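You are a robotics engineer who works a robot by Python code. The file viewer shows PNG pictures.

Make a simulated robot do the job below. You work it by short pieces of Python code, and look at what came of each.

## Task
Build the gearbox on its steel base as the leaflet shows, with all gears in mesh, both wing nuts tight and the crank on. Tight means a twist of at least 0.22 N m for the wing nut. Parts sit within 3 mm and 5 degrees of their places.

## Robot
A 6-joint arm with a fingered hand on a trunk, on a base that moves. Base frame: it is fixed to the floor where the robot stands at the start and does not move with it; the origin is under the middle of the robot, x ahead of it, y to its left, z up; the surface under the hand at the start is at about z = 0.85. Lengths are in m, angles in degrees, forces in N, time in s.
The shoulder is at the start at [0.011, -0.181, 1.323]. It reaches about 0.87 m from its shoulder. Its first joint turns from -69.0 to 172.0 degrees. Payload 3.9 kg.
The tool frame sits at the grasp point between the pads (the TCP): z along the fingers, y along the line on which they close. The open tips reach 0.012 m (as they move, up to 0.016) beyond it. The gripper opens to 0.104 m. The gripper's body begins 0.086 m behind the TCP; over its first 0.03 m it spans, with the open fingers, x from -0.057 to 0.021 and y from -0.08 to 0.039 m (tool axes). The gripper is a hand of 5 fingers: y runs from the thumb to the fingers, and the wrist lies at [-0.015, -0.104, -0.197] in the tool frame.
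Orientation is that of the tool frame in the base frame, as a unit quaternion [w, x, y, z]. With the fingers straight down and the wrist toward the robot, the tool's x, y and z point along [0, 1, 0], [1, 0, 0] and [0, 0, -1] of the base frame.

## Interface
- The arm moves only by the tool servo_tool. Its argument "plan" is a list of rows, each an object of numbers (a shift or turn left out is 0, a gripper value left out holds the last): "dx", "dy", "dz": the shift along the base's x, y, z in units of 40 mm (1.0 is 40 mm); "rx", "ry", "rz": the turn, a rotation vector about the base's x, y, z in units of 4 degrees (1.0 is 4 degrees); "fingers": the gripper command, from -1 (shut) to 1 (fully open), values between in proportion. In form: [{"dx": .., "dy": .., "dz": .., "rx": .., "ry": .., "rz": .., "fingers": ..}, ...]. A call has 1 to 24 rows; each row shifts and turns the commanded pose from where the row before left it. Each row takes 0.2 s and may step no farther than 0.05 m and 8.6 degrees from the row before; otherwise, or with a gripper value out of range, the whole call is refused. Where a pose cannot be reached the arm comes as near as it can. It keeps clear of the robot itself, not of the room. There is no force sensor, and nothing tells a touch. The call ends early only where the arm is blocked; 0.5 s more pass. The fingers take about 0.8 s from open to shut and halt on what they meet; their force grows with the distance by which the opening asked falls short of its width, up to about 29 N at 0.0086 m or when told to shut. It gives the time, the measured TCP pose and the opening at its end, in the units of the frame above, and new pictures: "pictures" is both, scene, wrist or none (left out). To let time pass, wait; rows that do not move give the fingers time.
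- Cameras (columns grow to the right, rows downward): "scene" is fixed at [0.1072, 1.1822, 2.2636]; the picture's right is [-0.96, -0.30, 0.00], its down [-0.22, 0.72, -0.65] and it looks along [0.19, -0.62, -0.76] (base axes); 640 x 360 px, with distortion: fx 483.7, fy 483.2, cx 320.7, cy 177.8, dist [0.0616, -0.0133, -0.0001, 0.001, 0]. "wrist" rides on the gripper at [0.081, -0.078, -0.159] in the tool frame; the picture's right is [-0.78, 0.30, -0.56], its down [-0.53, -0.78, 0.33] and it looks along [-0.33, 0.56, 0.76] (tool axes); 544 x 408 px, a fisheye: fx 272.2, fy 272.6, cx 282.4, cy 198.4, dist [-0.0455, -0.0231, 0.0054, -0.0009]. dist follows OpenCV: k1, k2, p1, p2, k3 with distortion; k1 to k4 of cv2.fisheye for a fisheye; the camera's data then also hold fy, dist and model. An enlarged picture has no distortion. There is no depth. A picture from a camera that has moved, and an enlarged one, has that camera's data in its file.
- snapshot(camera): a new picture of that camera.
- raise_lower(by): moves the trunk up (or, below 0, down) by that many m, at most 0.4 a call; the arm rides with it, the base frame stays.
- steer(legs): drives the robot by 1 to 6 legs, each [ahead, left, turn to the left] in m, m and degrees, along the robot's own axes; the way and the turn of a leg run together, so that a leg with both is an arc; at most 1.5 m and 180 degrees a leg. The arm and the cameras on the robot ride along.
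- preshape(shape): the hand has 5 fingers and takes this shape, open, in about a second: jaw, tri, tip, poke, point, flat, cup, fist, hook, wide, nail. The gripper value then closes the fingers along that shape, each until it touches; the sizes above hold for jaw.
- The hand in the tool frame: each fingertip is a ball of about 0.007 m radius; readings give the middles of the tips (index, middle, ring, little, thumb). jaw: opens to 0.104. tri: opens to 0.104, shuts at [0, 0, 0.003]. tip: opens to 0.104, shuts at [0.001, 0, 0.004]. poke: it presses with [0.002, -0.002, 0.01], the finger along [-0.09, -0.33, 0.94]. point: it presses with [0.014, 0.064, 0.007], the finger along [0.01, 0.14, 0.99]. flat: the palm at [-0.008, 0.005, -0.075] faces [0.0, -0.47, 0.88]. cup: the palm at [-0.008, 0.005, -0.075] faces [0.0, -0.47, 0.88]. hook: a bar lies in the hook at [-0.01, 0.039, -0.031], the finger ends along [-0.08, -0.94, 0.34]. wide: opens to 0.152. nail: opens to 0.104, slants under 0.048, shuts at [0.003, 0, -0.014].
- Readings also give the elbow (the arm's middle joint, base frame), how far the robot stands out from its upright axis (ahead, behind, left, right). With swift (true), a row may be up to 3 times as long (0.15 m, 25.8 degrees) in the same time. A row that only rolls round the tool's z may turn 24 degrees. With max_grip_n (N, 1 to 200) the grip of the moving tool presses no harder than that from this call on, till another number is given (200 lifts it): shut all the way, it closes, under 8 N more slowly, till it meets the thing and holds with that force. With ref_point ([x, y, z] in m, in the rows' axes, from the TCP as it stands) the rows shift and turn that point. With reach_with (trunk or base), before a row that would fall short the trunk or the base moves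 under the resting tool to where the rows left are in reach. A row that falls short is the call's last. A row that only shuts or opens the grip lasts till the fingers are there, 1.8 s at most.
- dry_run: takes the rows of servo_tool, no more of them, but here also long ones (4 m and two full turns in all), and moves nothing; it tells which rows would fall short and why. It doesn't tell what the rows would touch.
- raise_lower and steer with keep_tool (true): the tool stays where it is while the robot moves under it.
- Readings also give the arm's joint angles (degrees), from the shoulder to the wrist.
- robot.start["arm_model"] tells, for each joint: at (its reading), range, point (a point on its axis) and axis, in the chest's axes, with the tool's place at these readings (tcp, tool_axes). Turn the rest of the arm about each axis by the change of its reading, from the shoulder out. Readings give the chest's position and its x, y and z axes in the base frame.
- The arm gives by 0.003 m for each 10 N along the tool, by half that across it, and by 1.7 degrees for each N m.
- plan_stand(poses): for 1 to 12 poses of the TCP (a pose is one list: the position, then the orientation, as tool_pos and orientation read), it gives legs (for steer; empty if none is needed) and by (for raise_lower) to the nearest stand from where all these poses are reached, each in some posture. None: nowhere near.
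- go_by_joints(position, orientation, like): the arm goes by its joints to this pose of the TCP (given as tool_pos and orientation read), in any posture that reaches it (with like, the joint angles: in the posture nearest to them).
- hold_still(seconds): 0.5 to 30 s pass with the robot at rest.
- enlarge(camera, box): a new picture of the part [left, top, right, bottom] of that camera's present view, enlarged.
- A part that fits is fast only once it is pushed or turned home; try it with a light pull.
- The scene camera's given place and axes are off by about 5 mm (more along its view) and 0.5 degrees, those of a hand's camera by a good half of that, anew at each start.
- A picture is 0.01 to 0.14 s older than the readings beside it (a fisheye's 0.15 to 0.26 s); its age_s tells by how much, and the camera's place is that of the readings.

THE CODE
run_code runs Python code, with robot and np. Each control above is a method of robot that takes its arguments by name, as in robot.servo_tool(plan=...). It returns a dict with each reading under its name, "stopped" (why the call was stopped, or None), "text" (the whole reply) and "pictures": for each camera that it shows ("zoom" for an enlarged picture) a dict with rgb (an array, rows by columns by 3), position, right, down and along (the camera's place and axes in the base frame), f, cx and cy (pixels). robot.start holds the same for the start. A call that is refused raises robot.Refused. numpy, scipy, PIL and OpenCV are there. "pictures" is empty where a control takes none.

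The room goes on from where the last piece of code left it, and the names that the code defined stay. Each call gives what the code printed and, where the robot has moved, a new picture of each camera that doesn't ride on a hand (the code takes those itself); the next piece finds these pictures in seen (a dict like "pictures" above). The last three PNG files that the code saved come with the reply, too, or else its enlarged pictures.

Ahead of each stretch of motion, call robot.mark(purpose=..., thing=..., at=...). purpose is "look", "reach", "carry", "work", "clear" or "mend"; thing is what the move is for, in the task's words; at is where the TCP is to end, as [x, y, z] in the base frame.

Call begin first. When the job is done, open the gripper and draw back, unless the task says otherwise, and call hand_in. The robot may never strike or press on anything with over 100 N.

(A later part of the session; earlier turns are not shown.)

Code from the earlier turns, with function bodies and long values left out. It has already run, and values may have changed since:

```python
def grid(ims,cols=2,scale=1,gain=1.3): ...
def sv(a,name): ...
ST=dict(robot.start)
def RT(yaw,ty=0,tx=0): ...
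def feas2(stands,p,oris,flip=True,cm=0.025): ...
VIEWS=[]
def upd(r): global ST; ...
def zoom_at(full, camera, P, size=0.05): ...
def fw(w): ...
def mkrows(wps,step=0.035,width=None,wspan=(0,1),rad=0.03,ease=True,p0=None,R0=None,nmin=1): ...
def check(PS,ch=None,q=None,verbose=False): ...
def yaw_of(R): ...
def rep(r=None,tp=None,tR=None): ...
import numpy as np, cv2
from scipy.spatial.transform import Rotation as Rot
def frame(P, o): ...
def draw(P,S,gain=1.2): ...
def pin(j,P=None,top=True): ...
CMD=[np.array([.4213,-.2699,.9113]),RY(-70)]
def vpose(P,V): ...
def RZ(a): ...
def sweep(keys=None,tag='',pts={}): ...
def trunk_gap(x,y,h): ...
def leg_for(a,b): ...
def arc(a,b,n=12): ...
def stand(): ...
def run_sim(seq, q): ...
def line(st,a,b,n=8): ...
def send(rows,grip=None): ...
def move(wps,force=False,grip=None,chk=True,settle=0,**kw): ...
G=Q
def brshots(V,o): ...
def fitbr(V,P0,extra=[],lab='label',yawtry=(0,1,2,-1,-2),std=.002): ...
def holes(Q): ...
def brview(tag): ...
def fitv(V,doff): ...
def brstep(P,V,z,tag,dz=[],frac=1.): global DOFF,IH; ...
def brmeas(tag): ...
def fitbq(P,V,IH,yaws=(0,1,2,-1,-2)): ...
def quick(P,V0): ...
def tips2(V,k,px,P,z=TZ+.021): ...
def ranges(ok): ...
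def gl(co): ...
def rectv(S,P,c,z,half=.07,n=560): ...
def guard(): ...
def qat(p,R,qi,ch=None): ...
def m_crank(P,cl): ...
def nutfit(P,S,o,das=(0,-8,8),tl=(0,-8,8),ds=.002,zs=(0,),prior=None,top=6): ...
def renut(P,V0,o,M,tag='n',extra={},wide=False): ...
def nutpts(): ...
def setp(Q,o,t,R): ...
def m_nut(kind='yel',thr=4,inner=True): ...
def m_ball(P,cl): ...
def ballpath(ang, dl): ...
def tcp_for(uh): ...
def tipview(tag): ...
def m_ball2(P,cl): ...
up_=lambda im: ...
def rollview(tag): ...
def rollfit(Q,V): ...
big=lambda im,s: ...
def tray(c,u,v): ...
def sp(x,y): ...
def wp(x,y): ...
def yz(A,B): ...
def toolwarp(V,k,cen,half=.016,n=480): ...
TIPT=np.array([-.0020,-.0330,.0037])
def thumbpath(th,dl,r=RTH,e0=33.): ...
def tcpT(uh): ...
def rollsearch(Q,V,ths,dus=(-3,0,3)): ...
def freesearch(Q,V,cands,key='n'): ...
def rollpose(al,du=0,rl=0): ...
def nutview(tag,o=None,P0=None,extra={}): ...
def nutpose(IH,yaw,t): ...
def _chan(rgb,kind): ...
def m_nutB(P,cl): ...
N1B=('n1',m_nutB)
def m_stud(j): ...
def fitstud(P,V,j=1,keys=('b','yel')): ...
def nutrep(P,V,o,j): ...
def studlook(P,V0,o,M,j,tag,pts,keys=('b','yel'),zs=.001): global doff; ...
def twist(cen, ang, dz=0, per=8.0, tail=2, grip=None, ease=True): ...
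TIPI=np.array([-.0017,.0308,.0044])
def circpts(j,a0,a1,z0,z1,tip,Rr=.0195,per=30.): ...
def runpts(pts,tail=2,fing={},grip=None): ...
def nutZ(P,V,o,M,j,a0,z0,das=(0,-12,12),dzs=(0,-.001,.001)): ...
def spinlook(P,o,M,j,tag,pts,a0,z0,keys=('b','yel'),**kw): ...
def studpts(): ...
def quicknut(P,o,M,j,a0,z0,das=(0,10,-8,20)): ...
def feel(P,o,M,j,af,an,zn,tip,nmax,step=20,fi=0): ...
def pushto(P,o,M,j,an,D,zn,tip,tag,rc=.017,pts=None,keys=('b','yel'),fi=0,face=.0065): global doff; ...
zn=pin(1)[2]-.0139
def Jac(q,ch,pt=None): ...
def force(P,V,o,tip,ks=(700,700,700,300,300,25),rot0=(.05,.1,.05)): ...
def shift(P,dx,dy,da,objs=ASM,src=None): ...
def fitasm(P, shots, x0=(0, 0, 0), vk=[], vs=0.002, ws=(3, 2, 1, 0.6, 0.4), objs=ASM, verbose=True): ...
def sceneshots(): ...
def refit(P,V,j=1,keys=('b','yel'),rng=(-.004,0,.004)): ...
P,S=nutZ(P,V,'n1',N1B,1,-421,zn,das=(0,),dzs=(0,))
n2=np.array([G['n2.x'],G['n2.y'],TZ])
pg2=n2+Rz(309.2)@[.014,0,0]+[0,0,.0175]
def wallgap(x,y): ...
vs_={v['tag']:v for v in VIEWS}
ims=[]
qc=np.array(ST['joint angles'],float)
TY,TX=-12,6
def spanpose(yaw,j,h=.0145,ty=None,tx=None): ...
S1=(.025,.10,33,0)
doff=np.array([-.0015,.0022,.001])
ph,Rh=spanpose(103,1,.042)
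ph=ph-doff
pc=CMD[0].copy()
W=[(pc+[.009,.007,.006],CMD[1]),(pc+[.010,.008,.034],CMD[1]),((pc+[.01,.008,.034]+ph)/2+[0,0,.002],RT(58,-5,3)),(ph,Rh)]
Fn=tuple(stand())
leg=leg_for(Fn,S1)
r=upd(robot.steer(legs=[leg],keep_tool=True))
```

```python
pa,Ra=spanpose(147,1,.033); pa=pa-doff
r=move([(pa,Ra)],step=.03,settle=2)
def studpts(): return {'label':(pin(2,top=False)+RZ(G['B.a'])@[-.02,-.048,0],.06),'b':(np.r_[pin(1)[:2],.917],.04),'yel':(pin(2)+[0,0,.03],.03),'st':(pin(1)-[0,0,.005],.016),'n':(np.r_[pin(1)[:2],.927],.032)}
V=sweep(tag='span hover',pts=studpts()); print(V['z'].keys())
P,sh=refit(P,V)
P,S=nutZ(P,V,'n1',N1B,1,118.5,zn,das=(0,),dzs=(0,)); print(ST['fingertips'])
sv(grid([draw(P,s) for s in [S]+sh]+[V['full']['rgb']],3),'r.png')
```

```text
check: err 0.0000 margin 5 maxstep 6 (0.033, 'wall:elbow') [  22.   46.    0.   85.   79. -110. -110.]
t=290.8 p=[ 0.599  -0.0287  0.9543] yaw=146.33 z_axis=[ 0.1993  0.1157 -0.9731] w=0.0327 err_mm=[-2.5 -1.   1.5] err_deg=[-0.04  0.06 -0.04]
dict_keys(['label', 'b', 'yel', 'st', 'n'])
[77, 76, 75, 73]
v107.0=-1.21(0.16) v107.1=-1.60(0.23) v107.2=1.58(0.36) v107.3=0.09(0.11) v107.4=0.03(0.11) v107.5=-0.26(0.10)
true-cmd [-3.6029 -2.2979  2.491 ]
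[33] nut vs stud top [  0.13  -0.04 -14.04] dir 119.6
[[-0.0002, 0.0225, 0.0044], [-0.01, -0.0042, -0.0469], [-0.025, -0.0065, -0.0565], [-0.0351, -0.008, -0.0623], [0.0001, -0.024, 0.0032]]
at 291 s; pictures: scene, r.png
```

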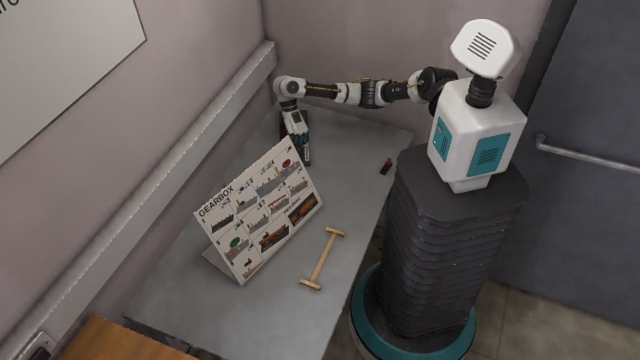

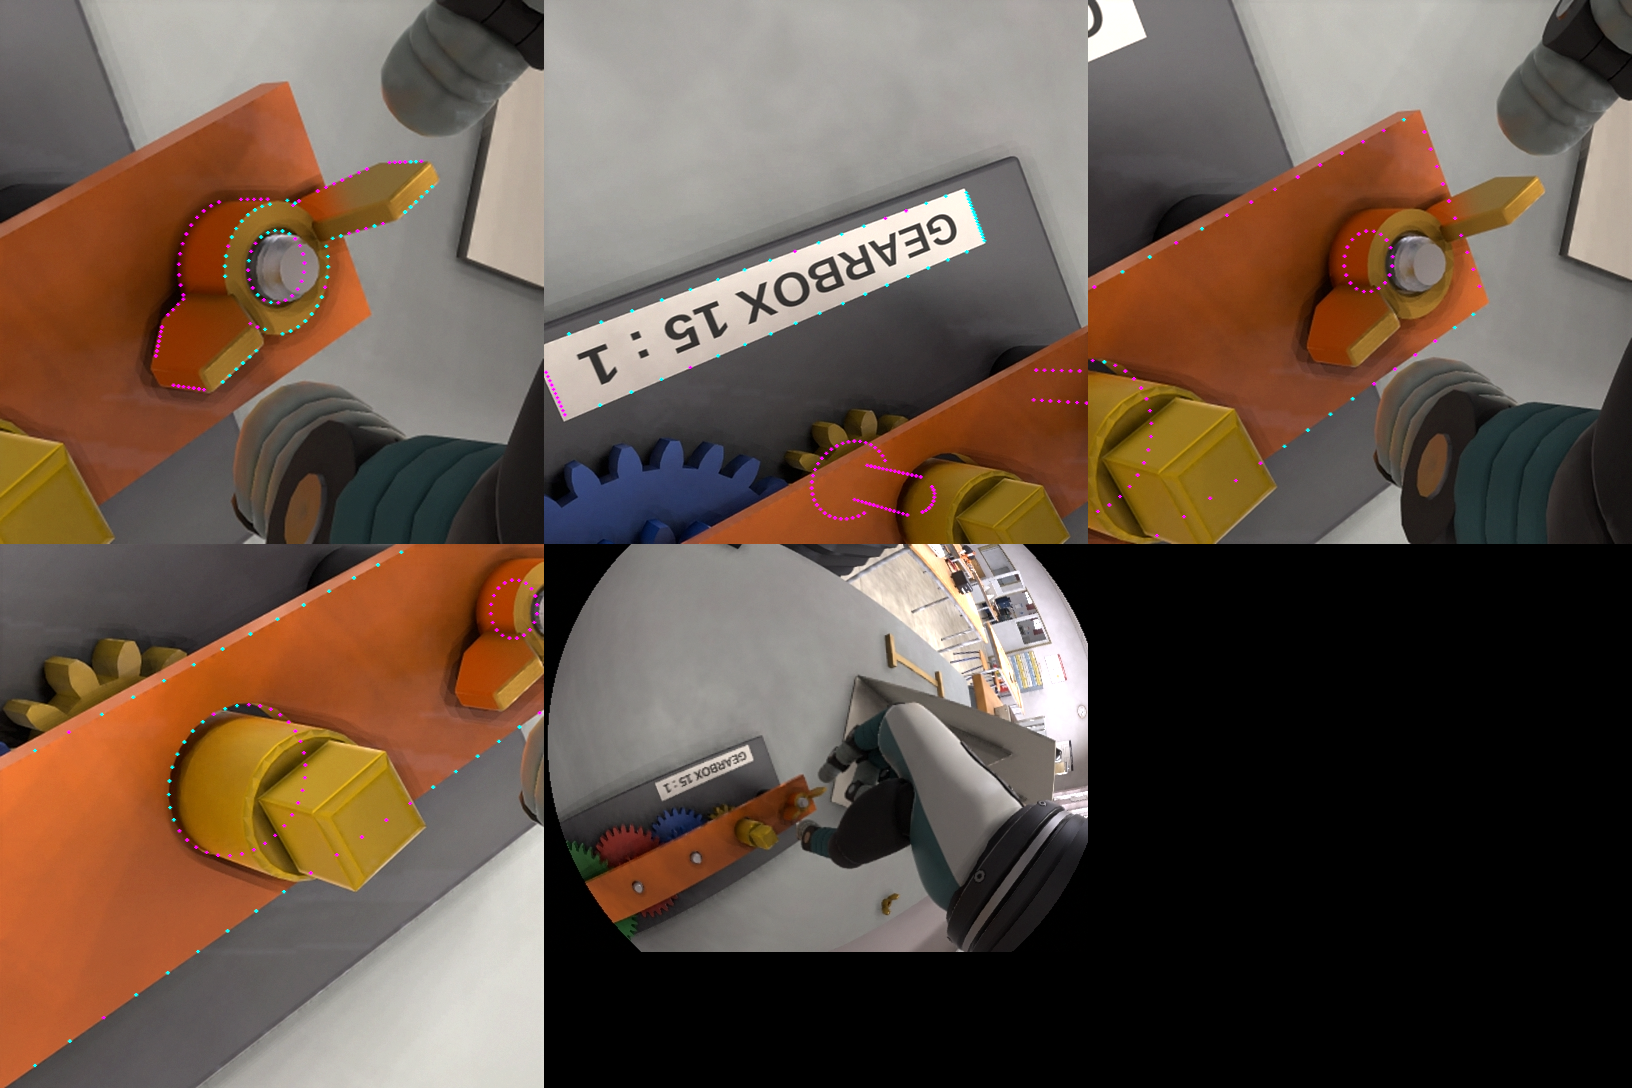

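```python
doff=np.array([-.0034,-.0018,.002]); doff0=doff.copy()
robot.mark(purpose='work',thing='wing nut',at=[float(x) for x in spanpose(100,1)[0]])
HS=.0132
def spanmove(j,y0,y1,w0=None,w1=None,pre=[],per=5.,grip=None,ty=None,tx=None):
    n=max(1,int(np.ceil(abs(y1-y0)/per))); PS=list(pre)+[spanpose(y,j,HS,ty,tx) for y in np.linspace(y0,y1,n+1)[1:]]; PS=[(p-doff,R) for p,R in PS]; assert check(PS)
    rows=[]
    for i,((pa,Ra),(pb,Rb)) in enumerate(zip([CMD]+PS,PS)):
        row=dict(zip(('dx','dy','dz','rx','ry','rz'),[float(x) for x in np.r_[(pb-pa)/.04,np.degrees(Rot.from_matrix(Rb@Ra.T).as_rotvec())/4]])); k=i-len(pre)
        if w1 is not None and 0<=k<3: row['fingers']=fw(w0+(w1-w0)*(k+1)/min(3,n))
        rows.append(row)
    r,ok=send(rows+[{'dz':0}]*2,grip)
    if ok: CMD[:]=PS[-1]
    rep(r,*CMD); return r
def spanlook(P,o,M,j,tag,a0,pts,keys=('b','yel')):
    V=sweep(tag=tag,pts=pts); P,sh=refit(P,V,j,keys,rng=(-.002,.002))
    P,S=nutZ(P,V,o,M,j,a0,pin(j)[2]-.0139,das=(0,-8,8),dzs=(0,)); tp,Rv=vpose(P,V); t,R=frame(P,o)
    print('give',np.round((tp-CMD[0]-doff)*1e3,1),'turn',np.round(np.degrees(Rot.from_matrix(Rv@CMD[1].T).as_rotvec()),2),'w',ST['width'],ST['fingertips'][0],ST['fingertips'][4])
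    print('index in nut',np.round(R.T@(tp+Rv@(TIPI+np.array(ST['fingertips'][0])-[.0001,.032,.0032])-t)*1e3,1),'thumb in nut',np.round(R.T@(tp+Rv@(TIPT+np.array(ST['fingertips'][4])-[-.0006,-.032,.0029])-t)*1e3,1))
    sv(grid([draw(P,S),S['p']['rgb']]+[draw(P,s) for s in sh[:1]],3),'s%d.png'%V['id']); return P,V
r=spanmove(1,147,125,.032,.020,pre=[spanpose(147,1,h) for h in (.028,.019,HS)],grip=200)
P,V=spanlook(P,'n1',N1B,1,'span 1',103,studpts())
```

```text
check: err 0.0000 margin 5 maxstep 4 (0.05, 'leaf:hand') [ 13.  49.   0.  91.  81. -92. -90.]
t=293.3 p=[ 0.598  -0.0229  0.9336] yaw=124.43 z_axis=[ 0.2195  0.0305 -0.9751] w=0.0193 err_mm=[-5.2 -0.3  1.6] err_deg=[-0.15  0.58  0.05]
[81, 77, 47, 47]
v108.0=-2.99(0.22) v108.1=-0.81(0.15) v108.2=0.74(0.30) v108.3=-0.02(0.12) v108.4=0.09(0.13) v108.5=-0.03(0.12)
true-cmd [-6.9656 -0.5825  1.6505]
[22, 9, 5] nut vs stud top [  0.18  -0.08 -13.99] dir 118.6
give [-3.6  1.2 -0.3] turn [-0.12  0.7  -0.09] w 0.0193 [0.0024, 0.0131, 0.0035] [-0.009, -0.0086, -0.0013]
index in nut [15.7  5.9 10.7] thumb in nut [-4.1 -5.7 20. ]
at 293 s; pictures: scene, s108.png
```

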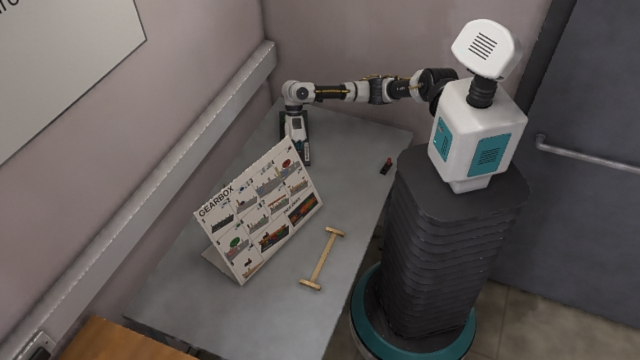

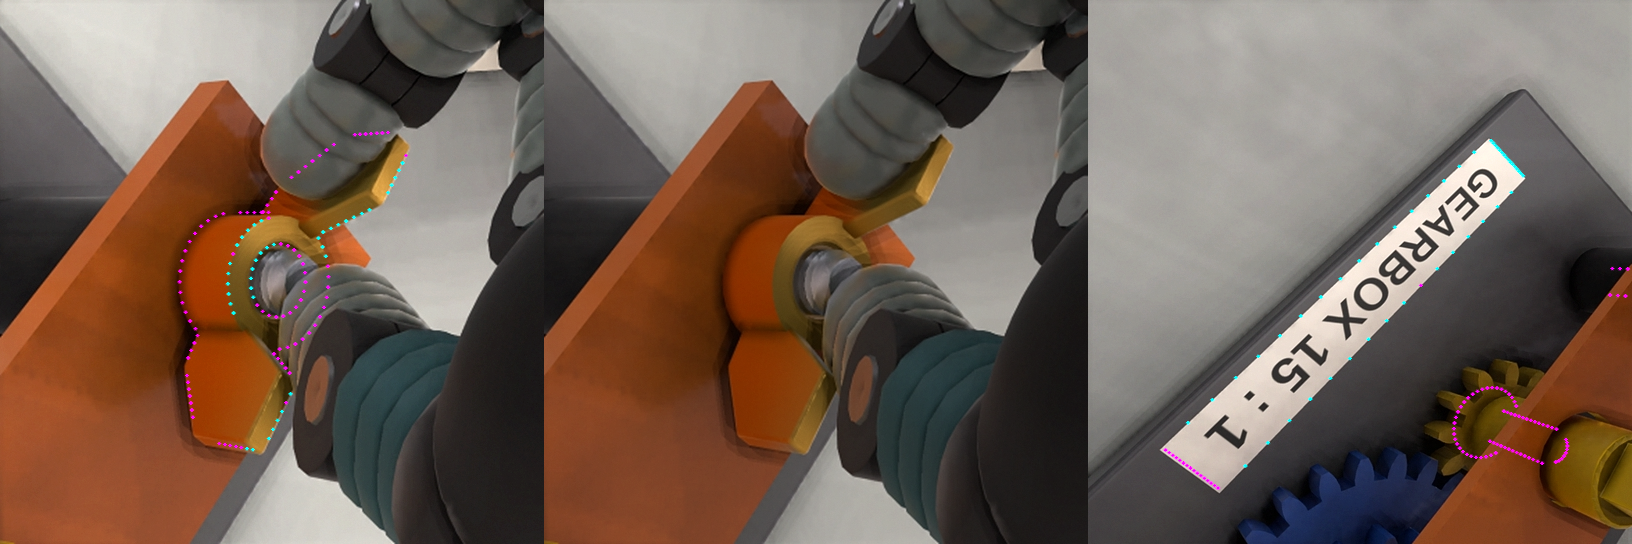

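```python
Sn=tuple(stand()); qc=np.array(ST['joint angles'],float); S2=(.02,.06,70,0); OG=(50,0,-8)
sts=arc(Sn,S2,6); out=[]
oris=[(y,ty,tx) for y in range(40,131,10) for ty in (-20,-10,0,10) for tx in (-16,-8,0)]
for pm in [(.70,.02,.95),(.74,.03,.93),(.76,.06,.91),(.78,.06,.89),(.78,.09,.89),(.74,0,.95),(.77,.02,.91),(.79,.12,.88)]:
    ok,Qs,c=feas2(sts,pm,oris,cm=.0); good=ok.all(0); cm_=np.where(good,c.min(0),-1)
    for k in np.argsort(-cm_)[:4]:
        if good[k]: print(pm,oris[k],round(float(cm_[k]),3),np.round(Qs[0,k]),np.round(Qs[-1,k]))
```

```text
(0.78, 0.06, 0.89) (50, 10, -16) 0.04 [ 51.  31.   0.  25.  71. -55. -62.] [-45.  69.   0.  59.  24.  26.  69.]
(0.78, 0.06, 0.89) (70, -10, -8) 0.038 [ 49.  29.   0.  34.  58. -60. -77.] [-52.  77.   0.  63.  22.  24.  50.]
(0.78, 0.09, 0.89) (90, -20, 0) 0.051 [ 56.  24.   0.  24.  51. -62. -98.] [-38.  85.   0.  64. 153. -24. -98.]
(0.78, 0.09, 0.89) (80, -20, -16) 0.05 [  49.   29.    0.   30.   72.  -60. -100.] [-37.  67.   0.  57.   7.  31.  39.]
(0.78, 0.09, 0.89) (80, -20, -8) 0.049 [ 45.  26.   0.  41.  59. -59. -86.] [-44.  73.   0.  64.  11.  21.  42.]
(0.78, 0.09, 0.89) (50, 10, -16) 0.041 [ 50.  28.   0.  28.  68. -53. -58.] [-37.  67.   0.  57.   9.  24.  79.]
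at 293 s; pictures: none, as the robot has not moved
```

```python
import inspect, time
print(ST.keys()); print(rep() if False else '')
print(ST['text'] if 'text' in ST else '')
```

```text
dict_keys(['stopped', 'text', 'time', 'tool_pos', 'orientation', 'width', 'shape', 'fingertips', 'joint angles', 'elbow', 'trunk travel left (down, up)', 'robot x, y, heading', 'stands out', 'chest position', 'chest axes', 'pictures', 'arm_model'])

time: 0.0
tool_pos: [0.3862, -0.1507, 1.0664]
orientation: [0.0, 0.707, 0.707, 0.0]
width: 0.1033
shape: jaw
fingertips: [[0.0052, 0.058, 0.0025], [-0.0113, 0.0583, 0.0036], [-0.0277, 0.0588, -0.0002], [-0.0427, 0.0567, -0.0189], [0.0007, -0.0583, 0.0026]]
joint angles: [15.9, 18.1, 0.0, 136.8, -161.7, 113.4, -165.8]
elbow: [0.1239, -0.2813, 1.0277]
trunk travel left (down, up): [-0.425, 0.032]
robot x, y, heading: [0.0016, -0.0009, 0.1]
stands out: [0.463, 0.284, 0.284, 0.35]
chest position: [-0.0286, -0.0032, 1.3228]
chest axes: [[1.0, 0.0, -0.0039], [0.0, 1.0, 0.0023], [0.0039, -0.0023, 1.0]]
at 293 s; pictures: none, as the robot has not moved
```

```python
sc=robot.snapshot(camera='scene')['pictures']['scene']; wr=robot.snapshot(camera='wrist')['pictures']['wrist']
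from PIL import Image
z1=zoom_at(sc,'scene',[0.65,-0.05,0.9],0.32)
sv(z1['rgb'],'cur_s.png'); sv(wr['rgb'],'cur_w.png')
z2=zoom_at(wr,'wrist',pin(1),0.05); sv(z2['rgb'],'cur_z.png')
```

```text
at 293 s; pictures: cur_s.png, cur_w.png, cur_z.png
```

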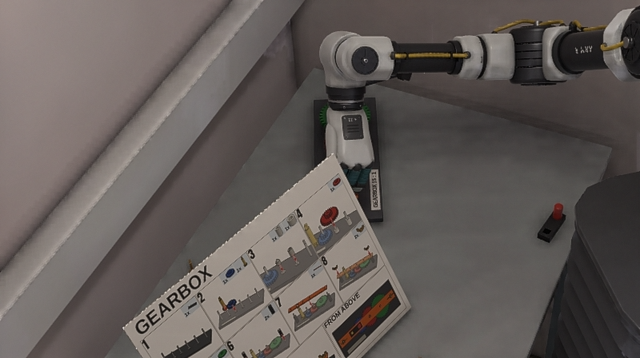

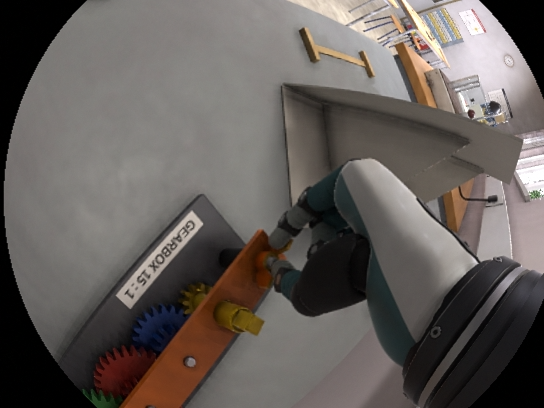

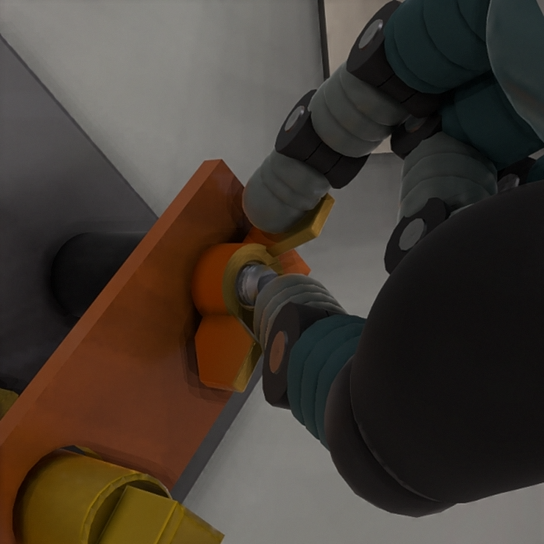

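```python
S1=stand(); print(S1)
sts=arc(S1,S2,5)
oris=[(y,ty,tx) for y in range(30,121,10) for ty in (-25,-12,0,12) for tx in (-16,-8,0,8)]
res=[]
t0=time.time()
for x in (.62,.66,.70,.74,.78):
  for y in (-.04,0,.04,.08):
    for z in (.90,.95,1.0):
        if z<.97 and x<.72 and y<.03: continue
        ok,Q,c=feas2(sts,(x,y,z),oris,cm=.025)
        a=ok.all(0)&(Q[:,:,5]<0).all(0)
        for i in np.where(a)[0]: res.append(((x,y,z),oris[i],round(float(c[:,i].min()),3),round(float((-Q[:,i,5]).min())),np.round(Q[-1,i])))
  print(x,len(res),round(time.time()-t0))
from collections import Counter
print(Counter([r[0] for r in res]))
for r in sorted(res,key=lambda r:-r[3])[:25]: print(r)
```

```text
(0.0241, 0.0999, 32.9, 0.0010000000000000009)
0.62 0 2
0.66 0 3
0.7 0 5
0.74 0 7
0.78 0 9
Counter()
at 293 s; pictures: none, as the robot has not moved
```

```python
oris=[(y,ty,tx) for y in range(20,121,10) for ty in (-30,-20,-10,0,12) for tx in (-24,-16,-8,0,8,16)]
TAB={}
for x in (.58,.62,.66,.70,.74,.78,.81):
  for y in (-.08,-.04,0,.04,.08,.12):
    for z in (.89,.96,1.03):
        ok,Q,c=feas2(sts,(x,y,z),oris,cm=.018)
        ok=ok&(Q[:,:,5]<0)
        TAB[(x,y,z)]=(ok,Q,c)
        if ok.any(): print((x,y,z),ok.sum(1),'all',ok.all(0).sum(),'first3',ok[:3].all(0).sum(),'last3',ok[2:].all(0).sum())
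```

```text
(0.58, -0.08, 0.89) [122  88  26   5   1] all 0 first3 18 last3 1
(0.58, -0.08, 0.96) [59 30  3  0  0] all 0 first3 1 last3 0
(0.58, -0.08, 1.03) [32 13  0  0  0] all 0 first3 0 last3 0
(0.58, -0.04, 0.89) [185 132  37   5   0] all 0 first3 31 last3 0
(0.58, -0.04, 0.96) [112  55   5   0   0] all 0 first3 2 last3 0
(0.58, -0.04, 1.03) [71 21  0  0  0] all 0 first3 0 last3 0
(0.58, 0, 0.89) [251 186  59  14   0] all 0 first3 54 last3 0
(0.58, 0, 0.96) [178  89  13   0   0] all 0 first3 9 last3 0
(0.58, 0, 1.03) [131  44   1   0   0] all 0 first3 0 last3 0
(0.58, 0.04, 0.89) [54 33 12  2  0] all 0 first3 10 last3 0
(0.58, 0.04, 0.96) [37 19  2  0  0] all 0 first3 2 last3 0
(0.58, 0.04, 1.03) [36 11  0  0  0] all 0 first3 0 last3 0
(0.58, 0.08, 1.03) [2 1 0 0 0] all 0 first3 0 last3 0
(0.62, -0.08, 0.89) [186 145  50  12   2] all 0 first3 39 last3 1
(0.62, -0.08, 0.96) [113  65  15   2   0] all 0 first3 3 last3 0
(0.62, -0.08, 1.03) [70 28  4  0  0] all 0 first3 0 last3 0
(0.62, -0.04, 0.89) [251 198  70  17   4] all 0 first3 60 last3 2
(0.62, -0.04, 0.96) [168  95  21   2   0] all 0 first3 7 last3 0
(0.62, -0.04, 1.03) [117  46   6   0   0] all 0 first3 0 last3 0
(0.62, 0, 0.89) [286 236 109  26   3] all 0 first3 97 last3 2
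(0.62, 0, 0.96) [235 146  34   3   0] all 0 first3 23 last3 0
(0.62, 0, 1.03) [187  80  13   0   0] all 0 first3 0 last3 0
(0.62, 0.04, 0.89) [64 56 30  1  0] all 0 first3 29 last3 0
(0.62, 0.04, 0.96) [125  88  18   1   0] all 0 first3 17 last3 0
(0.62, 0.04, 1.03) [153  91  14   0   0] all 0 first3 2 last3 0
(0.62, 0.08, 0.89) [4 4 3 0 0] all 0 first3 3 last3 0
(0.62, 0.08, 0.96) [28 25  0  0  0] all 0 first3 0 last3 0
(0.62, 0.08, 1.03) [82 52  6  0  0] all 0 first3 4 last3 0
(0.62, 0.12, 1.03) [19 18  5  0  0] all 0 first3 5 last3 0
(0.66, -0.08, 0.89) [237 200  78  26   7] all 0 first3 53 last3 4
(0.66, -0.08, 0.96) [173 111  37   6   0] all 0 first3 18 last3 0
(0.66, -0.08, 1.03) [128  59  16   3   0] all 0 first3 0 last3 0
(0.66, -0.04, 0.89) [271 238 114  33   5] all 0 first3 87 last3 3
(0.66, -0.04, 0.96) [238 150  44   9   0] all 0 first3 31 last3 0
(0.66, -0.04, 1.03) [182  83  23   2   0] all 0 first3 3 last3 0
(0.66, 0, 0.89) [265 253 170  45   9] all 0 first3 136 last3 6
(0.66, 0, 0.96) [273 205  58  15   0] all 0 first3 46 last3 0
(0.66, 0, 1.03) [244 138  29   2   0] all 0 first3 8 last3 0
(0.66, 0.04, 0.89) [178 183 150  57  19] all 2 first3 124 last3 15
(0.66, 0.04, 0.96) [245 220  84  21   1] all 0 first3 72 last3 1
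(0.66, 0.04, 1.03) [279 196  44   6   0] all 0 first3 23 last3 0
(0.66, 0.08, 0.89) [67 75 69 40 15] all 1 first3 51 last3 13
(0.66, 0.08, 0.96) [148 146  94  30   2] all 0 first3 84 last3 2
(0.66, 0.08, 1.03) [226 209  85  13   0] all 0 first3 64 last3 0
(0.66, 0.12, 0.89) [19 20 19 13  4] all 1 first3 17 last3 3
(0.66, 0.12, 0.96) [51 55 50 28  6] all 0 first3 40 last3 6
(0.66, 0.12, 1.03) [149 156 102  23   1] all 0 first3 90 last3 0
(0.7, -0.08, 0.89) [231 217 122  33   5] all 0 first3 86 last3 3
(0.7, -0.08, 0.96) [227 167  57  15   0] all 0 first3 30 last3 0
(0.7, -0.08, 1.03) [196 109  32   7   0] all 0 first3 7 last3 0
(0.7, -0.04, 0.89) [243 235 173  42   6] all 0 first3 135 last3 6
(0.7, -0.04, 0.96) [263 216  66  20   0] all 0 first3 44 last3 0
(0.7, -0.04, 1.03) [243 142  39  12   0] all 0 first3 17 last3 0
(0.7, 0, 0.89) [224 228 191  63  15] all 0 first3 149 last3 11
(0.7, 0, 0.96) [253 240  99  25   1] all 0 first3 73 last3 0
(0.7, 0, 1.03) [278 191  55  16   1] all 0 first3 36 last3 0
(0.7, 0.04, 0.89) [178 195 182  87  23] all 0 first3 134 last3 18
(0.7, 0.04, 0.96) [217 221 132  35   4] all 0 first3 106 last3 4
(0.7, 0.04, 1.03) [274 246  93  20   1] all 0 first3 75 last3 0
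(0.7, 0.08, 0.89) [114 139 133  99  38] all 3 first3 89 last3 27
(0.7, 0.08, 0.96) [165 183 155  50  10] all 0 first3 125 last3 6
(0.7, 0.08, 1.03) [283 289 157  34   3] all 0 first3 139 last3 1
(0.7, 0.12, 0.89) [53 71 87 89 52] all 3 first3 48 last3 33
(0.7, 0.12, 0.96) [109 121 124  77  18] all 0 first3 93 last3 14
(0.7, 0.12, 1.03) [258 268 211  62   8] all 0 first3 193 last3 2
(0.74, -0.08, 0.89) [195 196 153  41   2] all 0 first3 109 last3 2
(0.74, -0.08, 0.96) [229 200  73  17   1] all 0 first3 43 last3 0
(0.74, -0.08, 1.03) [226 148  49  15   0] all 0 first3 22 last3 0
(0.74, -0.04, 0.89) [197 204 177  60   9] all 0 first3 133 last3 7
(0.74, -0.04, 0.96) [227 226 104  20   0] all 0 first3 69 last3 0
(0.74, -0.04, 1.03) [255 204  66  14   0] all 0 first3 36 last3 0
(0.74, 0, 0.89) [178 188 177  88  13] all 0 first3 134 last3 12
(0.74, 0, 0.96) [214 222 137  33   1] all 0 first3 104 last3 1
(0.74, 0, 1.03) [248 240 103  24   3] all 0 first3 69 last3 0
(0.74, 0.04, 0.89) [143 164 159 111  23] all 0 first3 111 last3 22
(0.74, 0.04, 0.96) [187 202 172  48   2] all 0 first3 136 last3 2
(0.74, 0.04, 1.03) [233 244 140  38   6] all 0 first3 108 last3 0
(0.74, 0.08, 0.89) [ 92 117 131 110  44] all 3 first3 83 last3 34
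(0.74, 0.08, 0.96) [137 164 161  80   9] all 0 first3 115 last3 8
(0.74, 0.08, 1.03) [215 233 183  56   6] all 0 first3 151 last3 1
(0.74, 0.12, 0.89) [ 46  66  88 104  67] all 5 first3 43 last3 38
(0.74, 0.12, 0.96) [ 93 118 136 106  20] all 0 first3 88 last3 16
(0.74, 0.12, 1.03) [194 209 209  99  18] all 0 first3 177 last3 6
(0.78, -0.08, 0.89) [138 146 121  53   2] all 0 first3 92 last3 2
(0.78, -0.08, 0.96) [77 73 32  9  0] all 0 first3 18 last3 0
(0.78, -0.08, 1.03) [85 68 22  4  0] all 0 first3 7 last3 0
(0.78, -0.04, 0.89) [144 156 147  82   4] all 0 first3 107 last3 4
(0.78, -0.04, 0.96) [92 92 55  8  0] all 0 first3 41 last3 0
(0.78, -0.04, 1.03) [101  97  32   5   0] all 0 first3 14 last3 0
(0.78, 0, 0.89) [127 153 146  85  10] all 0 first3 100 last3 8
(0.78, 0, 0.96) [ 92 108  83  17   0] all 0 first3 60 last3 0
(0.78, 0, 1.03) [112 121  55  12   1] all 0 first3 37 last3 0
(0.78, 0.04, 0.89) [ 95 129 135  98  31] all 0 first3 80 last3 26
(0.78, 0.04, 0.96) [ 87 101  88  31   0] all 0 first3 68 last3 0
(0.78, 0.04, 1.03) [118 131  91  17   2] all 0 first3 72 last3 0
(0.78, 0.08, 0.89) [ 60  89 116 109  51] all 2 first3 53 last3 41
(0.78, 0.08, 0.96) [70 85 90 52  4] all 0 first3 60 last3 4
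(0.78, 0.08, 1.03) [111 122 111  38   5] all 0 first3 89 last3 1
(0.78, 0.12, 0.89) [26 49 81 90 57] all 1 first3 26 last3 29
(0.78, 0.12, 0.96) [50 66 81 65 10] all 0 first3 47 last3 10
(0.78, 0.12, 1.03) [109 119 122  66  13] all 0 first3 97 last3 6
(0.81, -0.08, 0.89) [72 71 53 26  0] all 0 first3 44 last3 0
(0.81, -0.08, 0.96) [1 2 2 0 0] all 0 first3 1 last3 0
(0.81, -0.08, 1.03) [3 4 4 0 0] all 0 first3 2 last3 0
(0.81, -0.04, 0.89) [80 83 75 34  2] all 0 first3 57 last3 2
(0.81, -0.04, 0.96) [1 3 3 1 0] all 0 first3 1 last3 0
(0.81, -0.04, 1.03) [3 6 6 0 0] all 0 first3 3 last3 0
(0.81, 0, 0.89) [74 84 79 47 12] all 0 first3 57 last3 4
(0.81, 0, 0.96) [9 9 7 3 0] all 0 first3 7 last3 0
(0.81, 0, 1.03) [10 13 10  1  0] all 0 first3 7 last3 0
(0.81, 0.04, 0.89) [59 81 81 63 21] all 0 first3 48 last3 11
(0.81, 0.04, 0.96) [16 19 17  9  0] all 0 first3 13 last3 0
(0.81, 0.04, 1.03) [19 24 20  3  0] all 0 first3 15 last3 0
(0.81, 0.08, 0.89) [34 58 72 64 27] all 0 first3 29 last3 16
(0.81, 0.08, 0.96) [20 24 24 16  0] all 0 first3 18 last3 0
(0.81, 0.08, 1.03) [25 29 28  9  1] all 0 first3 23 last3 0
(0.81, 0.12, 0.89) [12 29 51 54 31] all 0 first3 11 last3 13
(0.81, 0.12, 0.96) [11 22 27 24  7] all 0 first3 11 last3 7
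(0.81, 0.12, 1.03) [25 34 37 27  2] all 0 first3 25 last3 1
at 293 s; pictures: none, as the robot has not moved
```

```python
for k,(ok,Q,c) in TAB.items():
    for i in np.where(ok.all(0))[0]: print(k,oris[i],np.round(c[:,i].min(),3),np.round(Q[:,i,5]),np.round(Q[0,i]),np.round(Q[-1,i]))
stands=[(x,y,h,0) for x in (0,.02,.04,.055) for y in (-.02,.02,.06,.10,.14) for h in (40,45,50,55,60,65,70) if trunk_gap(x,y,h)>=.018]
o2=[(y,ty,tx) for y in (35,42,50,58,66) for ty in (-16,-12,-8,-4,0) for tx in (-12,-8,-4,0)]
pp=pg2+np.array([0,0,0.])
ok,Q,c=feas2(stands,pp,o2,cm=.015)
for s,a,cc,qq in zip(stands,ok,c,Q):
    if a.any():
        i=np.argmax(np.where(a,cc,-1)); print(s,a.sum(),o2[i],round(cc[i],3),np.round(qq[i]),round(trunk_gap(*s[:3]),3))
```

```text
(0.66, 0.04, 0.89) (100, 12, 8) 0.037 [-94. -98. -91. -75. -54.] [ 57.  25.   0.  23.  42. -94. -87.] [-49.  92.   0.  63. 158. -54. -89.]
(0.66, 0.04, 0.89) (100, 12, 16) 0.031 [ -96. -101.  -96.  -80.  -51.] [ 54.  22.   0.  30.  35. -96. -83.] [-51.  96.   0.  68. 151. -51. -81.]
(0.66, 0.08, 0.89) (90, 12, 8) 0.029 [-94. -93. -86. -68. -45.] [ 49.  23.   0.  40.  46. -94. -70.] [-49.  94.   0.  68. 160. -45. -78.]
(0.66, 0.12, 0.89) (90, 12, -8) 0.021 [-88. -85. -75. -60. -48.] [ 47.  25.   0.  39.  63. -88. -73.] [-36.  83.   0.  65. 161. -48. -85.]
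(0.7, 0.08, 0.89) (60, 12, 16) 0.028 [-79. -84. -80. -66. -36.] [ 57.  21.   0.  26.  35. -79. -47.] [-44.  92.   0.  70. 139. -36. -37.]
(0.7, 0.08, 0.89) (70, 12, 8) 0.047 [-80. -83. -76. -60. -39.] [ 55.  24.   0.  28.  44. -80. -59.] [-44.  90.   0.  65. 154. -39. -60.]
(0.7, 0.08, 0.89) (100, 0, 8) 0.033 [-86. -89. -83. -67. -42.] [ 55.  22.   0.  31.  42. -86. -88.] [-43.  92.   0.  68. 149. -42. -85.]
(0.7, 0.12, 0.89) (70, 12, 0) 0.032 [-78. -77. -69. -53. -34.] [ 49.  23.   0.  38.  52. -78. -55.] [-38.  87.   0.  68. 153. -34. -61.]
(0.7, 0.12, 0.89) (90, 0, 0) 0.028 [-81. -81. -73. -56. -35.] [ 48.  22.   0.  41.  50. -81. -76.] [-39.  89.   0.  70. 152. -35. -81.]
(0.7, 0.12, 0.89) (110, -10, 0) 0.03 [-85. -84. -77. -61. -41.] [ 49.  22.   0.  39.  52. -85. -99.] [ -37.   87.    0.   69.  151.  -41. -103.]
(0.74, 0.08, 0.89) (30, 12, 16) 0.03 [-66. -73. -71. -58. -23.] [ 59.  21.   0.  22.  30. -66. -20.] [-52.  96.   0.  70. 138. -23.  -4.]
(0.74, 0.08, 0.89) (70, 0, 8) 0.034 [-71. -75. -70. -55. -26.] [ 55.  22.   0.  30.  38. -71. -61.] [-48.  94.   0.  68. 150. -26. -58.]
(0.74, 0.08, 0.89) (100, -10, 8) 0.039 [-74. -80. -74. -59. -34.] [ 59.  22.   0.  22.  41. -74. -96.] [-42.  90.   0.  67. 146. -34. -90.]
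(0.74, 0.12, 0.89) (70, 0, 0) 0.025 [-69. -69. -63. -49. -23.] [ 51.  21.   0.  37.  45. -69. -60.] [-38.  87.   0.  72. 139. -23. -54.]
(0.74, 0.12, 0.89) (90, -10, -8) 0.052 [-70. -71. -63. -48. -35.] [ 56.  24.   0.  25.  59. -70. -94.] [-32.  82.   0.  63. 157. -35. -98.]
(0.74, 0.12, 0.89) (90, -10, 0) 0.029 [-72. -73. -66. -51. -28.] [ 52.  22.   0.  35.  48. -72. -84.] [-35.  86.   0.  70. 143. -28. -81.]
(0.74, 0.12, 0.89) (110, -20, 0) 0.04 [-74. -76. -69. -54. -37.] [  57.   23.    0.   25.   54.  -74. -113.] [ -32.   83.    0.   66.  148.  -37. -110.]
(0.74, 0.12, 0.89) (120, -20, 8) 0.024 [-74. -80. -75. -62. -39.] [  61.   20.    0.   19.   45.  -74. -119.] [ -30.   83.    0.   70.  131.  -39. -103.]
(0.78, 0.08, 0.89) (90, -20, 0) 0.05 [-63. -64. -57. -41. -26.] [ 55.  25.   0.  26.  52. -63. -98.] [ -40.   87.    0.   62.  160.  -26. -104.]
(0.78, 0.08, 0.89) (120, -30, 16) 0.045 [-69. -69. -62. -45. -24.] [  49.   24.    0.   37.   46.  -69. -117.] [ -46.   92.    0.   66.  161.  -24. -127.]
(0.78, 0.12, 0.89) (110, -30, 8) 0.026 [-64. -65. -60. -46. -22.] [  53.   21.    0.   32.   48.  -64. -112.] [ -32.   82.    0.   71.  132.  -22. -100.]
(0, -0.02, 70, 0) 5 (66, -12, -12) 0.026 [ 32.  49.   0.  31.  76. -37. -63.] 0.04
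(0, 0.02, 65, 0) 5 (66, -12, -12) 0.02 [ 35.  47.   0.  31.  75. -39. -67.] 0.042
(0, 0.02, 70, 0) 9 (66, -12, -12) 0.031 [ 20.  53.   0.  41.  83. -35. -59.] 0.043
(0, 0.06, 65, 0) 5 (66, -12, -12) 0.022 [ 24.  51.   0.  39.  82. -39. -65.] 0.046
(0, 0.06, 70, 0) 15 (66, -12, -12) 0.032 [ 10.  58.   0.  45.  93. -33. -61.] 0.046
(0, 0.1, 65, 0) 5 (66, -12, -12) 0.022 [ 17.  55.   0.  42.  91. -38. -67.] 0.049
(0, 0.1, 70, 0) 15 (66, -12, -12) 0.032 [  3.  62.   0.  46. 107. -32. -68.] 0.05
(0, 0.14, 65, 0) 5 (66, -12, -12) 0.02 [ 11.  59.   0.  42. 102. -38. -73.] 0.053
(0, 0.14, 70, 0) 12 (66, -12, -12) 0.03 [ -3.  66.   0.  43. 121. -33. -77.] 0.053
(0.02, -0.02, 65, 0) 11 (58, -4, -12) 0.031 [ 32.  43.   0.  39.  63. -38. -42.] 0.019
(0.02, -0.02, 70, 0) 24 (58, -4, -12) 0.032 [ 19.  50.   0.  47.  69. -34. -35.] 0.02
(0.02, 0.02, 60, 0) 8 (66, -8, -12) 0.029 [ 39.  41.   0.  32.  70. -43. -64.] 0.019
(0.02, 0.02, 65, 0) 17 (58, -4, -12) 0.032 [ 22.  48.   0.  47.  70. -37. -40.] 0.022
(0.02, 0.02, 70, 0) 33 (58, -4, -12) 0.032 [  9.  55.   0.  53.  78. -32. -34.] 0.023
(0.02, 0.06, 55, 0) 3 (66, -12, -12) 0.017 [ 36.  39.   0.  39.  66. -43. -63.] 0.019
(0.02, 0.06, 60, 0) 12 (66, -8, -12) 0.029 [ 29.  46.   0.  40.  76. -44. -61.] 0.022
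(0.02, 0.06, 65, 0) 22 (58, -4, -12) 0.032 [ 14.  53.   0.  52.  78. -35. -40.] 0.026
(0.02, 0.06, 70, 0) 37 (58, -4, -12) 0.032 [  0.  60.   0.  56.  89. -28. -37.] 0.026
(0.02, 0.1, 55, 0) 3 (66, -8, -12) 0.019 [ 36.  43.   0.  35.  75. -47. -69.] 0.022
(0.02, 0.1, 60, 0) 12 (66, -8, -12) 0.029 [ 23.  50.   0.  44.  84. -43. -63.] 0.025
(0.02, 0.1, 65, 0) 23 (58, -4, -12) 0.032 [  6.  58.   0.  54.  89. -33. -44.] 0.029
(0.02, 0.1, 70, 0) 33 (58, -4, -12) 0.032 [ -8.  65.   0.  56. 106. -25. -46.] 0.03
(0.02, 0.14, 55, 0) 1 (66, -8, -12) 0.015 [ 31.  48.   0.  37.  82. -48. -71.] 0.026
(0.02, 0.14, 60, 0) 9 (66, -8, -12) 0.028 [ 17.  55.   0.  45.  92. -43. -67.] 0.029
(0.02, 0.14, 65, 0) 23 (58, -4, -12) 0.032 [ -1.  62.   0.  53. 102. -31. -51.] 0.033
(0.02, 0.14, 70, 0) 27 (58, -4, -12) 0.032 [-15.  69.   0.  53. 126. -25. -61.] 0.033
at 293 s; pictures: none, as the robot has not moved
```

```python
qn=np.array(ST['joint angles'],float)
pa,Ra=spanpose(141,1,.042)
out=[]
for T in [(0.02,0.08,65,0),(0.02,0.06,65,0),(0.02,0.06,68,0),(0.02,0.08,62,0)]:
  for hp,ho in [((.74,.12,.89),(90,-10,-8)),((.74,.11,.895),(80,-6,-8)),((.73,.11,.895),(80,-4,-4)),((.74,.10,.895),(75,-4,-4)),((.72,.10,.895),(80,0,0)),((.73,.10,.90),(70,0,-4)),((.75,.11,.895),(75,-8,-8)),((.72,.09,.90),(70,4,0))]:
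    Hh=(np.array(hp),RT(*ho)); og=(54,-4,-10); Gp=(pg2+[0,0,.02],RT(*og))
    s1=line(S1,(pa,Ra),Hh,8); s2=[(s,)+Hh for s in arc(S1,T,10)]; s3=line(T,Hh,Gp,5)+line(T,Gp,(pg2,RT(*og)),3)
    r1=run_sim(s1,qn); r2=run_sim(s2,r1['q']); r3=run_sim(s3,r2['q'])
    print(T,hp,ho,'\n   ',r1['err'],r1['clr'],r1['q4'],'|',r2['err'],r2['clr'],r2['q6'],r2['q4'],r2['gap'],r2['q'],'|',r3['err'],r3['clr'],r3['q6'],r3['q'])
```

```text
(0.02, 0.08, 65, 0) (0.74, 0.12, 0.89) (90, -10, -8) 
    0.0 (0.031, 'leaf:hand') 25 | 0.0 (0.052, 'leaf:fore') 39 25 0.019 [-18.  75.   0.  66. 131. -39. -85.] | 0.0 (0.02, 'duct:hand') 32 [  9.  54.   0.  56.  72. -33. -29.]
(0.02, 0.08, 65, 0) (0.74, 0.11, 0.895) (80, -6, -8) 
    0.0 (0.035, 'leaf:hand') 43 | 0.0 (0.049, 'leaf:cam') 31 43 0.019 [-28.  81.   0.  69. 142. -31. -79.] | 0.0 (0.02, 'duct:hand') 28 [  9.  54.   0.  56.  72. -33. -29.]
(0.02, 0.08, 65, 0) (0.73, 0.11, 0.895) (80, -4, -4) 
    0.0 (0.031, 'leaf:hand') 46 | 0.0 (0.041, 'leaf:cam') 30 46 0.019 [-30.  83.   0.  72. 136. -30. -69.] | 0.0 (0.02, 'duct:hand') 29 [  9.  54.   0.  56.  72. -33. -29.]
(0.02, 0.08, 65, 0) (0.74, 0.1, 0.895) (75, -4, -4) 
    0.0 (0.038, 'leaf:hand') 46 | 0.0 (0.044, 'leaf:cam') 26 46 0.019 [-33.  84.   0.  72. 139. -26. -67.] | 0.0 (0.02, 'duct:hand') 26 [  9.  54.   0.  56.  72. -33. -29.]
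(0.02, 0.08, 65, 0) (0.72, 0.1, 0.895) (80, 0, 0) 
    0.0 (0.03, 'leaf:hand') 43 | 0.0 (0.045, 'leaf:cam') 34 43 0.019 [-30.  83.   0.  72. 132. -34. -63.] | 0.0 (0.02, 'duct:hand') 33 [  9.  54.   0.  56.  72. -33. -29.]
(0.02, 0.08, 65, 0) (0.73, 0.1, 0.9) (70, 0, -4) 
    0.0 (0.036, 'leaf:hand') 52 | 0.0 (0.037, 'leaf:cam') 24 52 0.019 [-40.  90.   0.  71. 158. -24. -73.] | 0.0 (0.02, 'duct:hand') 23 [  9.  54.   0.  56.  72. -33. -29.]
(0.02, 0.08, 65, 0) (0.75, 0.11, 0.895) (75, -8, -8) 
    0.0 (0.037, 'leaf:hand') 47 | 0.0 (0.039, 'leaf:cam') 23 47 0.019 [-31.  82.   0.  72. 142. -23. -74.] | 0.0 (0.02, 'duct:hand') 23 [  9.  54.   0.  56.  72. -33. -29.]
(0.02, 0.08, 65, 0) (0.72, 0.09, 0.9) (70, 4, 0) 
    0.0 (0.035, 'leaf:hand') 49 | 0.0 (0.044, 'leaf:cam') 29 49 0.019 [-40.  91.   0.  71. 152. -29. -65.] | 0.0 (0.02, 'duct:hand') 28 [  9.  54.   0.  56.  72. -33. -29.]
(0.02, 0.06, 65, 0) (0.74, 0.12, 0.89) (90, -10, -8) 
    0.0 (0.031, 'leaf:hand') 25 | 0.0 (0.052, 'leaf:fore') 40 25 0.02 [-14.  72.   0.  68. 122. -40. -79.] | 0.0 (0.02, 'duct:hand') 35 [ 13.  52.   0.  54.  68. -35. -28.]
(0.02, 0.06, 65, 0) (0.74, 0.11, 0.895) (80, -6, -8) 
    0.0 (0.035, 'leaf:hand') 43 | 0.0 (0.049, 'leaf:cam') 30 43 0.02 [-23.  77.   0.  71. 129. -30. -69.] | 0.0 (0.02, 'duct:hand') 30 [ 13.  52.   0.  54.  68. -35. -28.]
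(0.02, 0.06, 65, 0) (0.73, 0.11, 0.895) (80, -4, -4) 
    0.0 (0.031, 'leaf:hand') 46 | 0.0 (0.041, 'leaf:cam') 31 46 0.02 [-24.  78.   0.  75. 121. -31. -58.] | 0.0 (0.02, 'duct:hand') 31 [ 13.  52.   0.  54.  68. -35. -28.]
(0.02, 0.06, 65, 0) (0.74, 0.1, 0.895) (75, -4, -4) 
    0.0 (0.038, 'leaf:hand') 46 | 0.0 (0.044, 'leaf:cam') 27 46 0.02 [-27.  80.   0.  75. 122. -27. -55.] | 0.0 (0.02, 'duct:hand') 27 [ 13.  52.   0.  54.  68. -35. -28.]
(0.02, 0.06, 65, 0) (0.72, 0.1, 0.895) (80, 0, 0) 
    0.0 (0.03, 'leaf:hand') 43 | 0.0 (0.045, 'leaf:cam') 37 43 0.02 [-23.  79.   0.  74. 118. -37. -53.] | 0.0 (0.02, 'duct:hand') 35 [ 13.  52.   0.  54.  68. -35. -28.]
(0.02, 0.06, 65, 0) (0.73, 0.1, 0.9) (70, 0, -4) 
    0.0 (0.036, 'leaf:hand') 52 | 0.0 (0.037, 'leaf:cam') 22 52 0.02 [-34.  86.   0.  76. 135. -22. -55.] | 0.0 (0.02, 'duct:hand') 22 [ 13.  52.   0.  54.  68. -35. -28.]
(0.02, 0.06, 65, 0) (0.75, 0.11, 0.895) (75, -8, -8) 
    0.0 (0.037, 'leaf:hand') 47 | 0.0 (0.039, 'leaf:cam') 23 47 0.02 [-26.  78.   0.  75. 124. -23. -60.] | 0.0 (0.02, 'duct:hand') 23 [ 13.  52.   0.  54.  68. -35. -28.]
(0.02, 0.06, 65, 0) (0.72, 0.09, 0.9) (70, 4, 0) 
    0.0 (0.035, 'leaf:hand') 49 | 0.0 (0.044, 'leaf:cam') 29 49 0.02 [-33.  86.   0.  75. 132. -29. -50.] | 0.0 (0.02, 'duct:hand') 29 [ 13.  52.   0.  54.  68. -35. -28.]
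(0.02, 0.06, 68, 0) (0.74, 0.12, 0.89) (90, -10, -8) 
    0.0 (0.031, 'leaf:hand') 25 | 0.0 (0.052, 'leaf:fore') 36 25 0.02 [-25.  78.   0.  66. 141. -36. -89.] | 0.0 (0.02, 'duct:hand') 28 [  5.  56.   0.  57.  72. -31. -24.]
(0.02, 0.06, 68, 0) (0.74, 0.11, 0.895) (80, -6, -8) 
    0.0 (0.035, 'leaf:hand') 43 | 0.0 (0.049, 'leaf:cam') 28 43 0.02 [-35.  85.   0.  67. 157. -28. -87.] | 0.0 (0.02, 'duct:hand') 24 [  5.  56.   0.  57.  72. -31. -24.]
(0.02, 0.06, 68, 0) (0.73, 0.11, 0.895) (80, -4, -4) 
    0.0 (0.031, 'leaf:hand') 46 | 0.0 (0.041, 'leaf:cam') 27 46 0.02 [-38.  88.   0.  70. 153. -27. -79.] | 0.0 (0.02, 'duct:hand') 24 [  5.  56.   0.  57.  72. -31. -24.]
(0.02, 0.06, 68, 0) (0.74, 0.1, 0.895) (75, -4, -4) 
    0.0 (0.038, 'leaf:hand') 46 | 0.0 (0.044, 'leaf:cam') 24 46 0.02 [-41.  89.   0.  69. 160. -24. -80.] | 0.0 (0.02, 'duct:hand') 21 [  5.  56.   0.  57.  72. -31. -24.]
(0.02, 0.06, 68, 0) (0.72, 0.1, 0.895) (80, 0, 0) 
    0.0 (0.03, 'leaf:hand') 43 | 0.0 (0.045, 'leaf:cam') 31 43 0.02 [-39.  89.   0.  70. 149. -31. -72.] | 0.0 (0.02, 'duct:hand') 28 [  5.  56.   0.  57.  72. -31. -24.]
(0.02, 0.06, 68, 0) (0.73, 0.1, 0.9) (70, 0, -4) 
    0.0 (0.036, 'leaf:hand') 52 | 0.1288 (0.037, 'leaf:cam') 24 52 0.02 [-53.  99.   0.  63. 164. -28. -91.] | 0.1288 (0.02, 'duct:hand') 18 [  5.  56.   0.  57.  72. -31. -24.]
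(0.02, 0.06, 68, 0) (0.75, 0.11, 0.895) (75, -8, -8) 
    0.0 (0.037, 'leaf:hand') 47 | 0.0 (0.039, 'leaf:cam') 21 47 0.02 [-38.  86.   0.  69. 161. -21. -86.] | 0.0 (0.02, 'duct:hand') 18 [  5.  56.   0.  57.  72. -31. -24.]
(0.02, 0.06, 68, 0) (0.72, 0.09, 0.9) (70, 4, 0) 
    0.0 (0.035, 'leaf:hand') 49 | 0.0812 (0.044, 'leaf:cam') 31 49 0.02 [-55. 100.   0.  63. 164. -31. -84.] | 0.0812 (0.02, 'duct:hand') 23 [  5.  56.   0.  57.  72. -31. -24.]
(0.02, 0.08, 62, 0) (0.74, 0.12, 0.89) (90, -10, -8) 
    0.0 (0.031, 'leaf:hand') 25 | 0.0 (0.052, 'leaf:fore') 44 25 0.019 [ -8.  69.   0.  67. 115. -44. -77.] | 0.0 (0.019, 'leaf:fore') 37 [ 16.  50.   0.  53.  67. -37. -32.]
(0.02, 0.08, 62, 0) (0.74, 0.11, 0.895) (80, -6, -8) 
    0.0 (0.035, 'leaf:hand') 43 | 0.0 (0.049, 'leaf:cam') 35 43 0.019 [-16.  73.   0.  71. 119. -35. -66.] | 0.0 (0.019, 'leaf:fore') 35 [ 16.  50.   0.  53.  67. -37. -32.]
(0.02, 0.08, 62, 0) (0.73, 0.11, 0.895) (80, -4, -4) 
    0.0 (0.031, 'leaf:hand') 46 | 0.0 (0.041, 'leaf:cam') 37 46 0.019 [-17.  74.   0.  74. 112. -37. -56.] | 0.0 (0.019, 'leaf:fore') 37 [ 16.  50.   0.  53.  67. -37. -32.]
(0.02, 0.08, 62, 0) (0.74, 0.1, 0.895) (75, -4, -4) 
    0.0 (0.038, 'leaf:hand') 46 | 0.0 (0.044, 'leaf:cam') 33 46 0.019 [-19.  75.   0.  74. 112. -33. -52.] | 0.0 (0.019, 'leaf:fore') 33 [ 16.  50.   0.  53.  67. -37. -32.]
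(0.02, 0.08, 62, 0) (0.72, 0.1, 0.895) (80, 0, 0) 
    0.0 (0.03, 'leaf:hand') 43 | 0.0 (0.045, 'leaf:cam') 43 43 0.019 [-16.  74.   0.  74. 109. -43. -52.] | 0.0 (0.019, 'leaf:fore') 37 [ 16.  50.   0.  53.  67. -37. -32.]
(0.02, 0.08, 62, 0) (0.73, 0.1, 0.9) (70, 0, -4) 
    0.0 (0.036, 'leaf:hand') 52 | 0.0 (0.037, 'leaf:cam') 28 52 0.019 [-26.  80.   0.  77. 118. -28. -46.] | 0.0 (0.019, 'leaf:fore') 28 [ 16.  50.   0.  53.  67. -37. -32.]
(0.02, 0.08, 62, 0) (0.75, 0.11, 0.895) (75, -8, -8) 
    0.0 (0.037, 'leaf:hand') 47 | 0.0 (0.039, 'leaf:cam') 28 47 0.019 [-19.  74.   0.  75. 113. -28. -57.] | 0.0 (0.019, 'leaf:fore') 28 [ 16.  50.   0.  53.  67. -37. -32.]
(0.02, 0.08, 62, 0) (0.72, 0.09, 0.9) (70, 4, 0) 
    0.0 (0.035, 'leaf:hand') 49 | 0.0 (0.044, 'leaf:cam') 35 49 0.019 [-24.  79.   0.  75. 117. -35. -44.] | 0.0 (0.019, 'leaf:fore') 35 [ 16.  50.   0.  53.  67. -37. -32.]
at 293 s; pictures: none, as the robot has not moved
```

```python
T2=(0.02,0.08,65,0); HP=(np.array([.74,.11,.895]),RT(80,-6,-8))
PSa=[spanpose(y,1,h) for y,h in [(130,HS),(136,HS),(140,HS+.002),(141,HS+.008),(141,HS+.018),(140,HS+.030)]]
PSa=[(p-doff,R) for p,R in PSa]
def rows_of(PS,p0):
    return [dict(zip(('dx','dy','dz','rx','ry','rz'),[float(x) for x in np.r_[(pb-pa)/.04,np.degrees(Rot.from_matrix(Rb@Ra.T).as_rotvec())/4]])) for (pa,Ra),(pb,Rb) in zip([p0]+list(PS),PS)]
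ra=rows_of(PSa,CMD)
mid=(np.array([.675,.03,.965]),RT(112,-9,-2))
rb,PSb=mkrows([mid,HP],p0=PSa[-1][0],R0=PSa[-1][1],width=.034,step=.03)
print(len(ra),len(rb)); ok=check(PSa+PSb)
for p,R in PSb: print(p,round(yaw_of(R)))
assert ok
robot.mark(purpose='clear',thing='wing nut 1',at=[float(x) for x in PSa[-1][0]])
r,ok=send(ra); 
if ok:
    CMD[:]=PSa[-1]
    robot.mark(purpose='reach',thing='wing nut 2',at=[float(x) for x in pg2])
    r,ok=send(rb)
    if ok: CMD[:]=PSb[-1]
rep(r,*CMD); print(ST['fingertips'],ST['joint angles'])
V=sweep(tag='hold',pts={'n':(n2+[0,0,.01],.04)})
sv(V['full']['rgb'],'h1.png')
if 'n' in V['z']: sv(V['z']['n']['rgb'],'h2.png')
```

```text
6 12
check: err 0.0000 margin 9 maxstep 6 (0.045, 'leaf:hand') [ 46.  26.   0.  43.  58. -70. -75.]
[ 0.6033 -0.0234  0.962 ] 139
[ 0.6087 -0.0193  0.9623] 137
[ 0.6194 -0.0113  0.9627] 133
[0.6348 0.0001 0.9633] 127
[0.6502 0.0116 0.964 ] 122
[0.6655 0.0232 0.9641] 116
[0.6795 0.0362 0.9586] 110
[0.6919 0.0508 0.9468] 104
[0.7041 0.0658 0.9337] 98
[0.7163 0.0808 0.9206] 92
[0.7284 0.0958 0.9074] 86
[0.7363 0.1055 0.8989] 82
[0.74  0.11  0.895] 80
t=299.3 p=[0.7393 0.1079 0.8959] yaw=80.33 z_axis=[ 0.1183  0.122  -0.9855] w=0.0344 err_mm=[-0.7 -2.1  0.9] err_deg=[ 0.17  0.46 -0.05]
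[[-0.0001, 0.0242, 0.0043], [-0.0079, -0.0037, -0.0472], [-0.0252, -0.0067, -0.0554], [-0.0362, -0.0075, -0.0615], [0.0003, -0.0241, 0.0024]] [43.8, 26.2, 0.0, 47.1, 58.6, -71.1, -72.5]
at 299 s; pictures: scene, h1.png, h2.png
```

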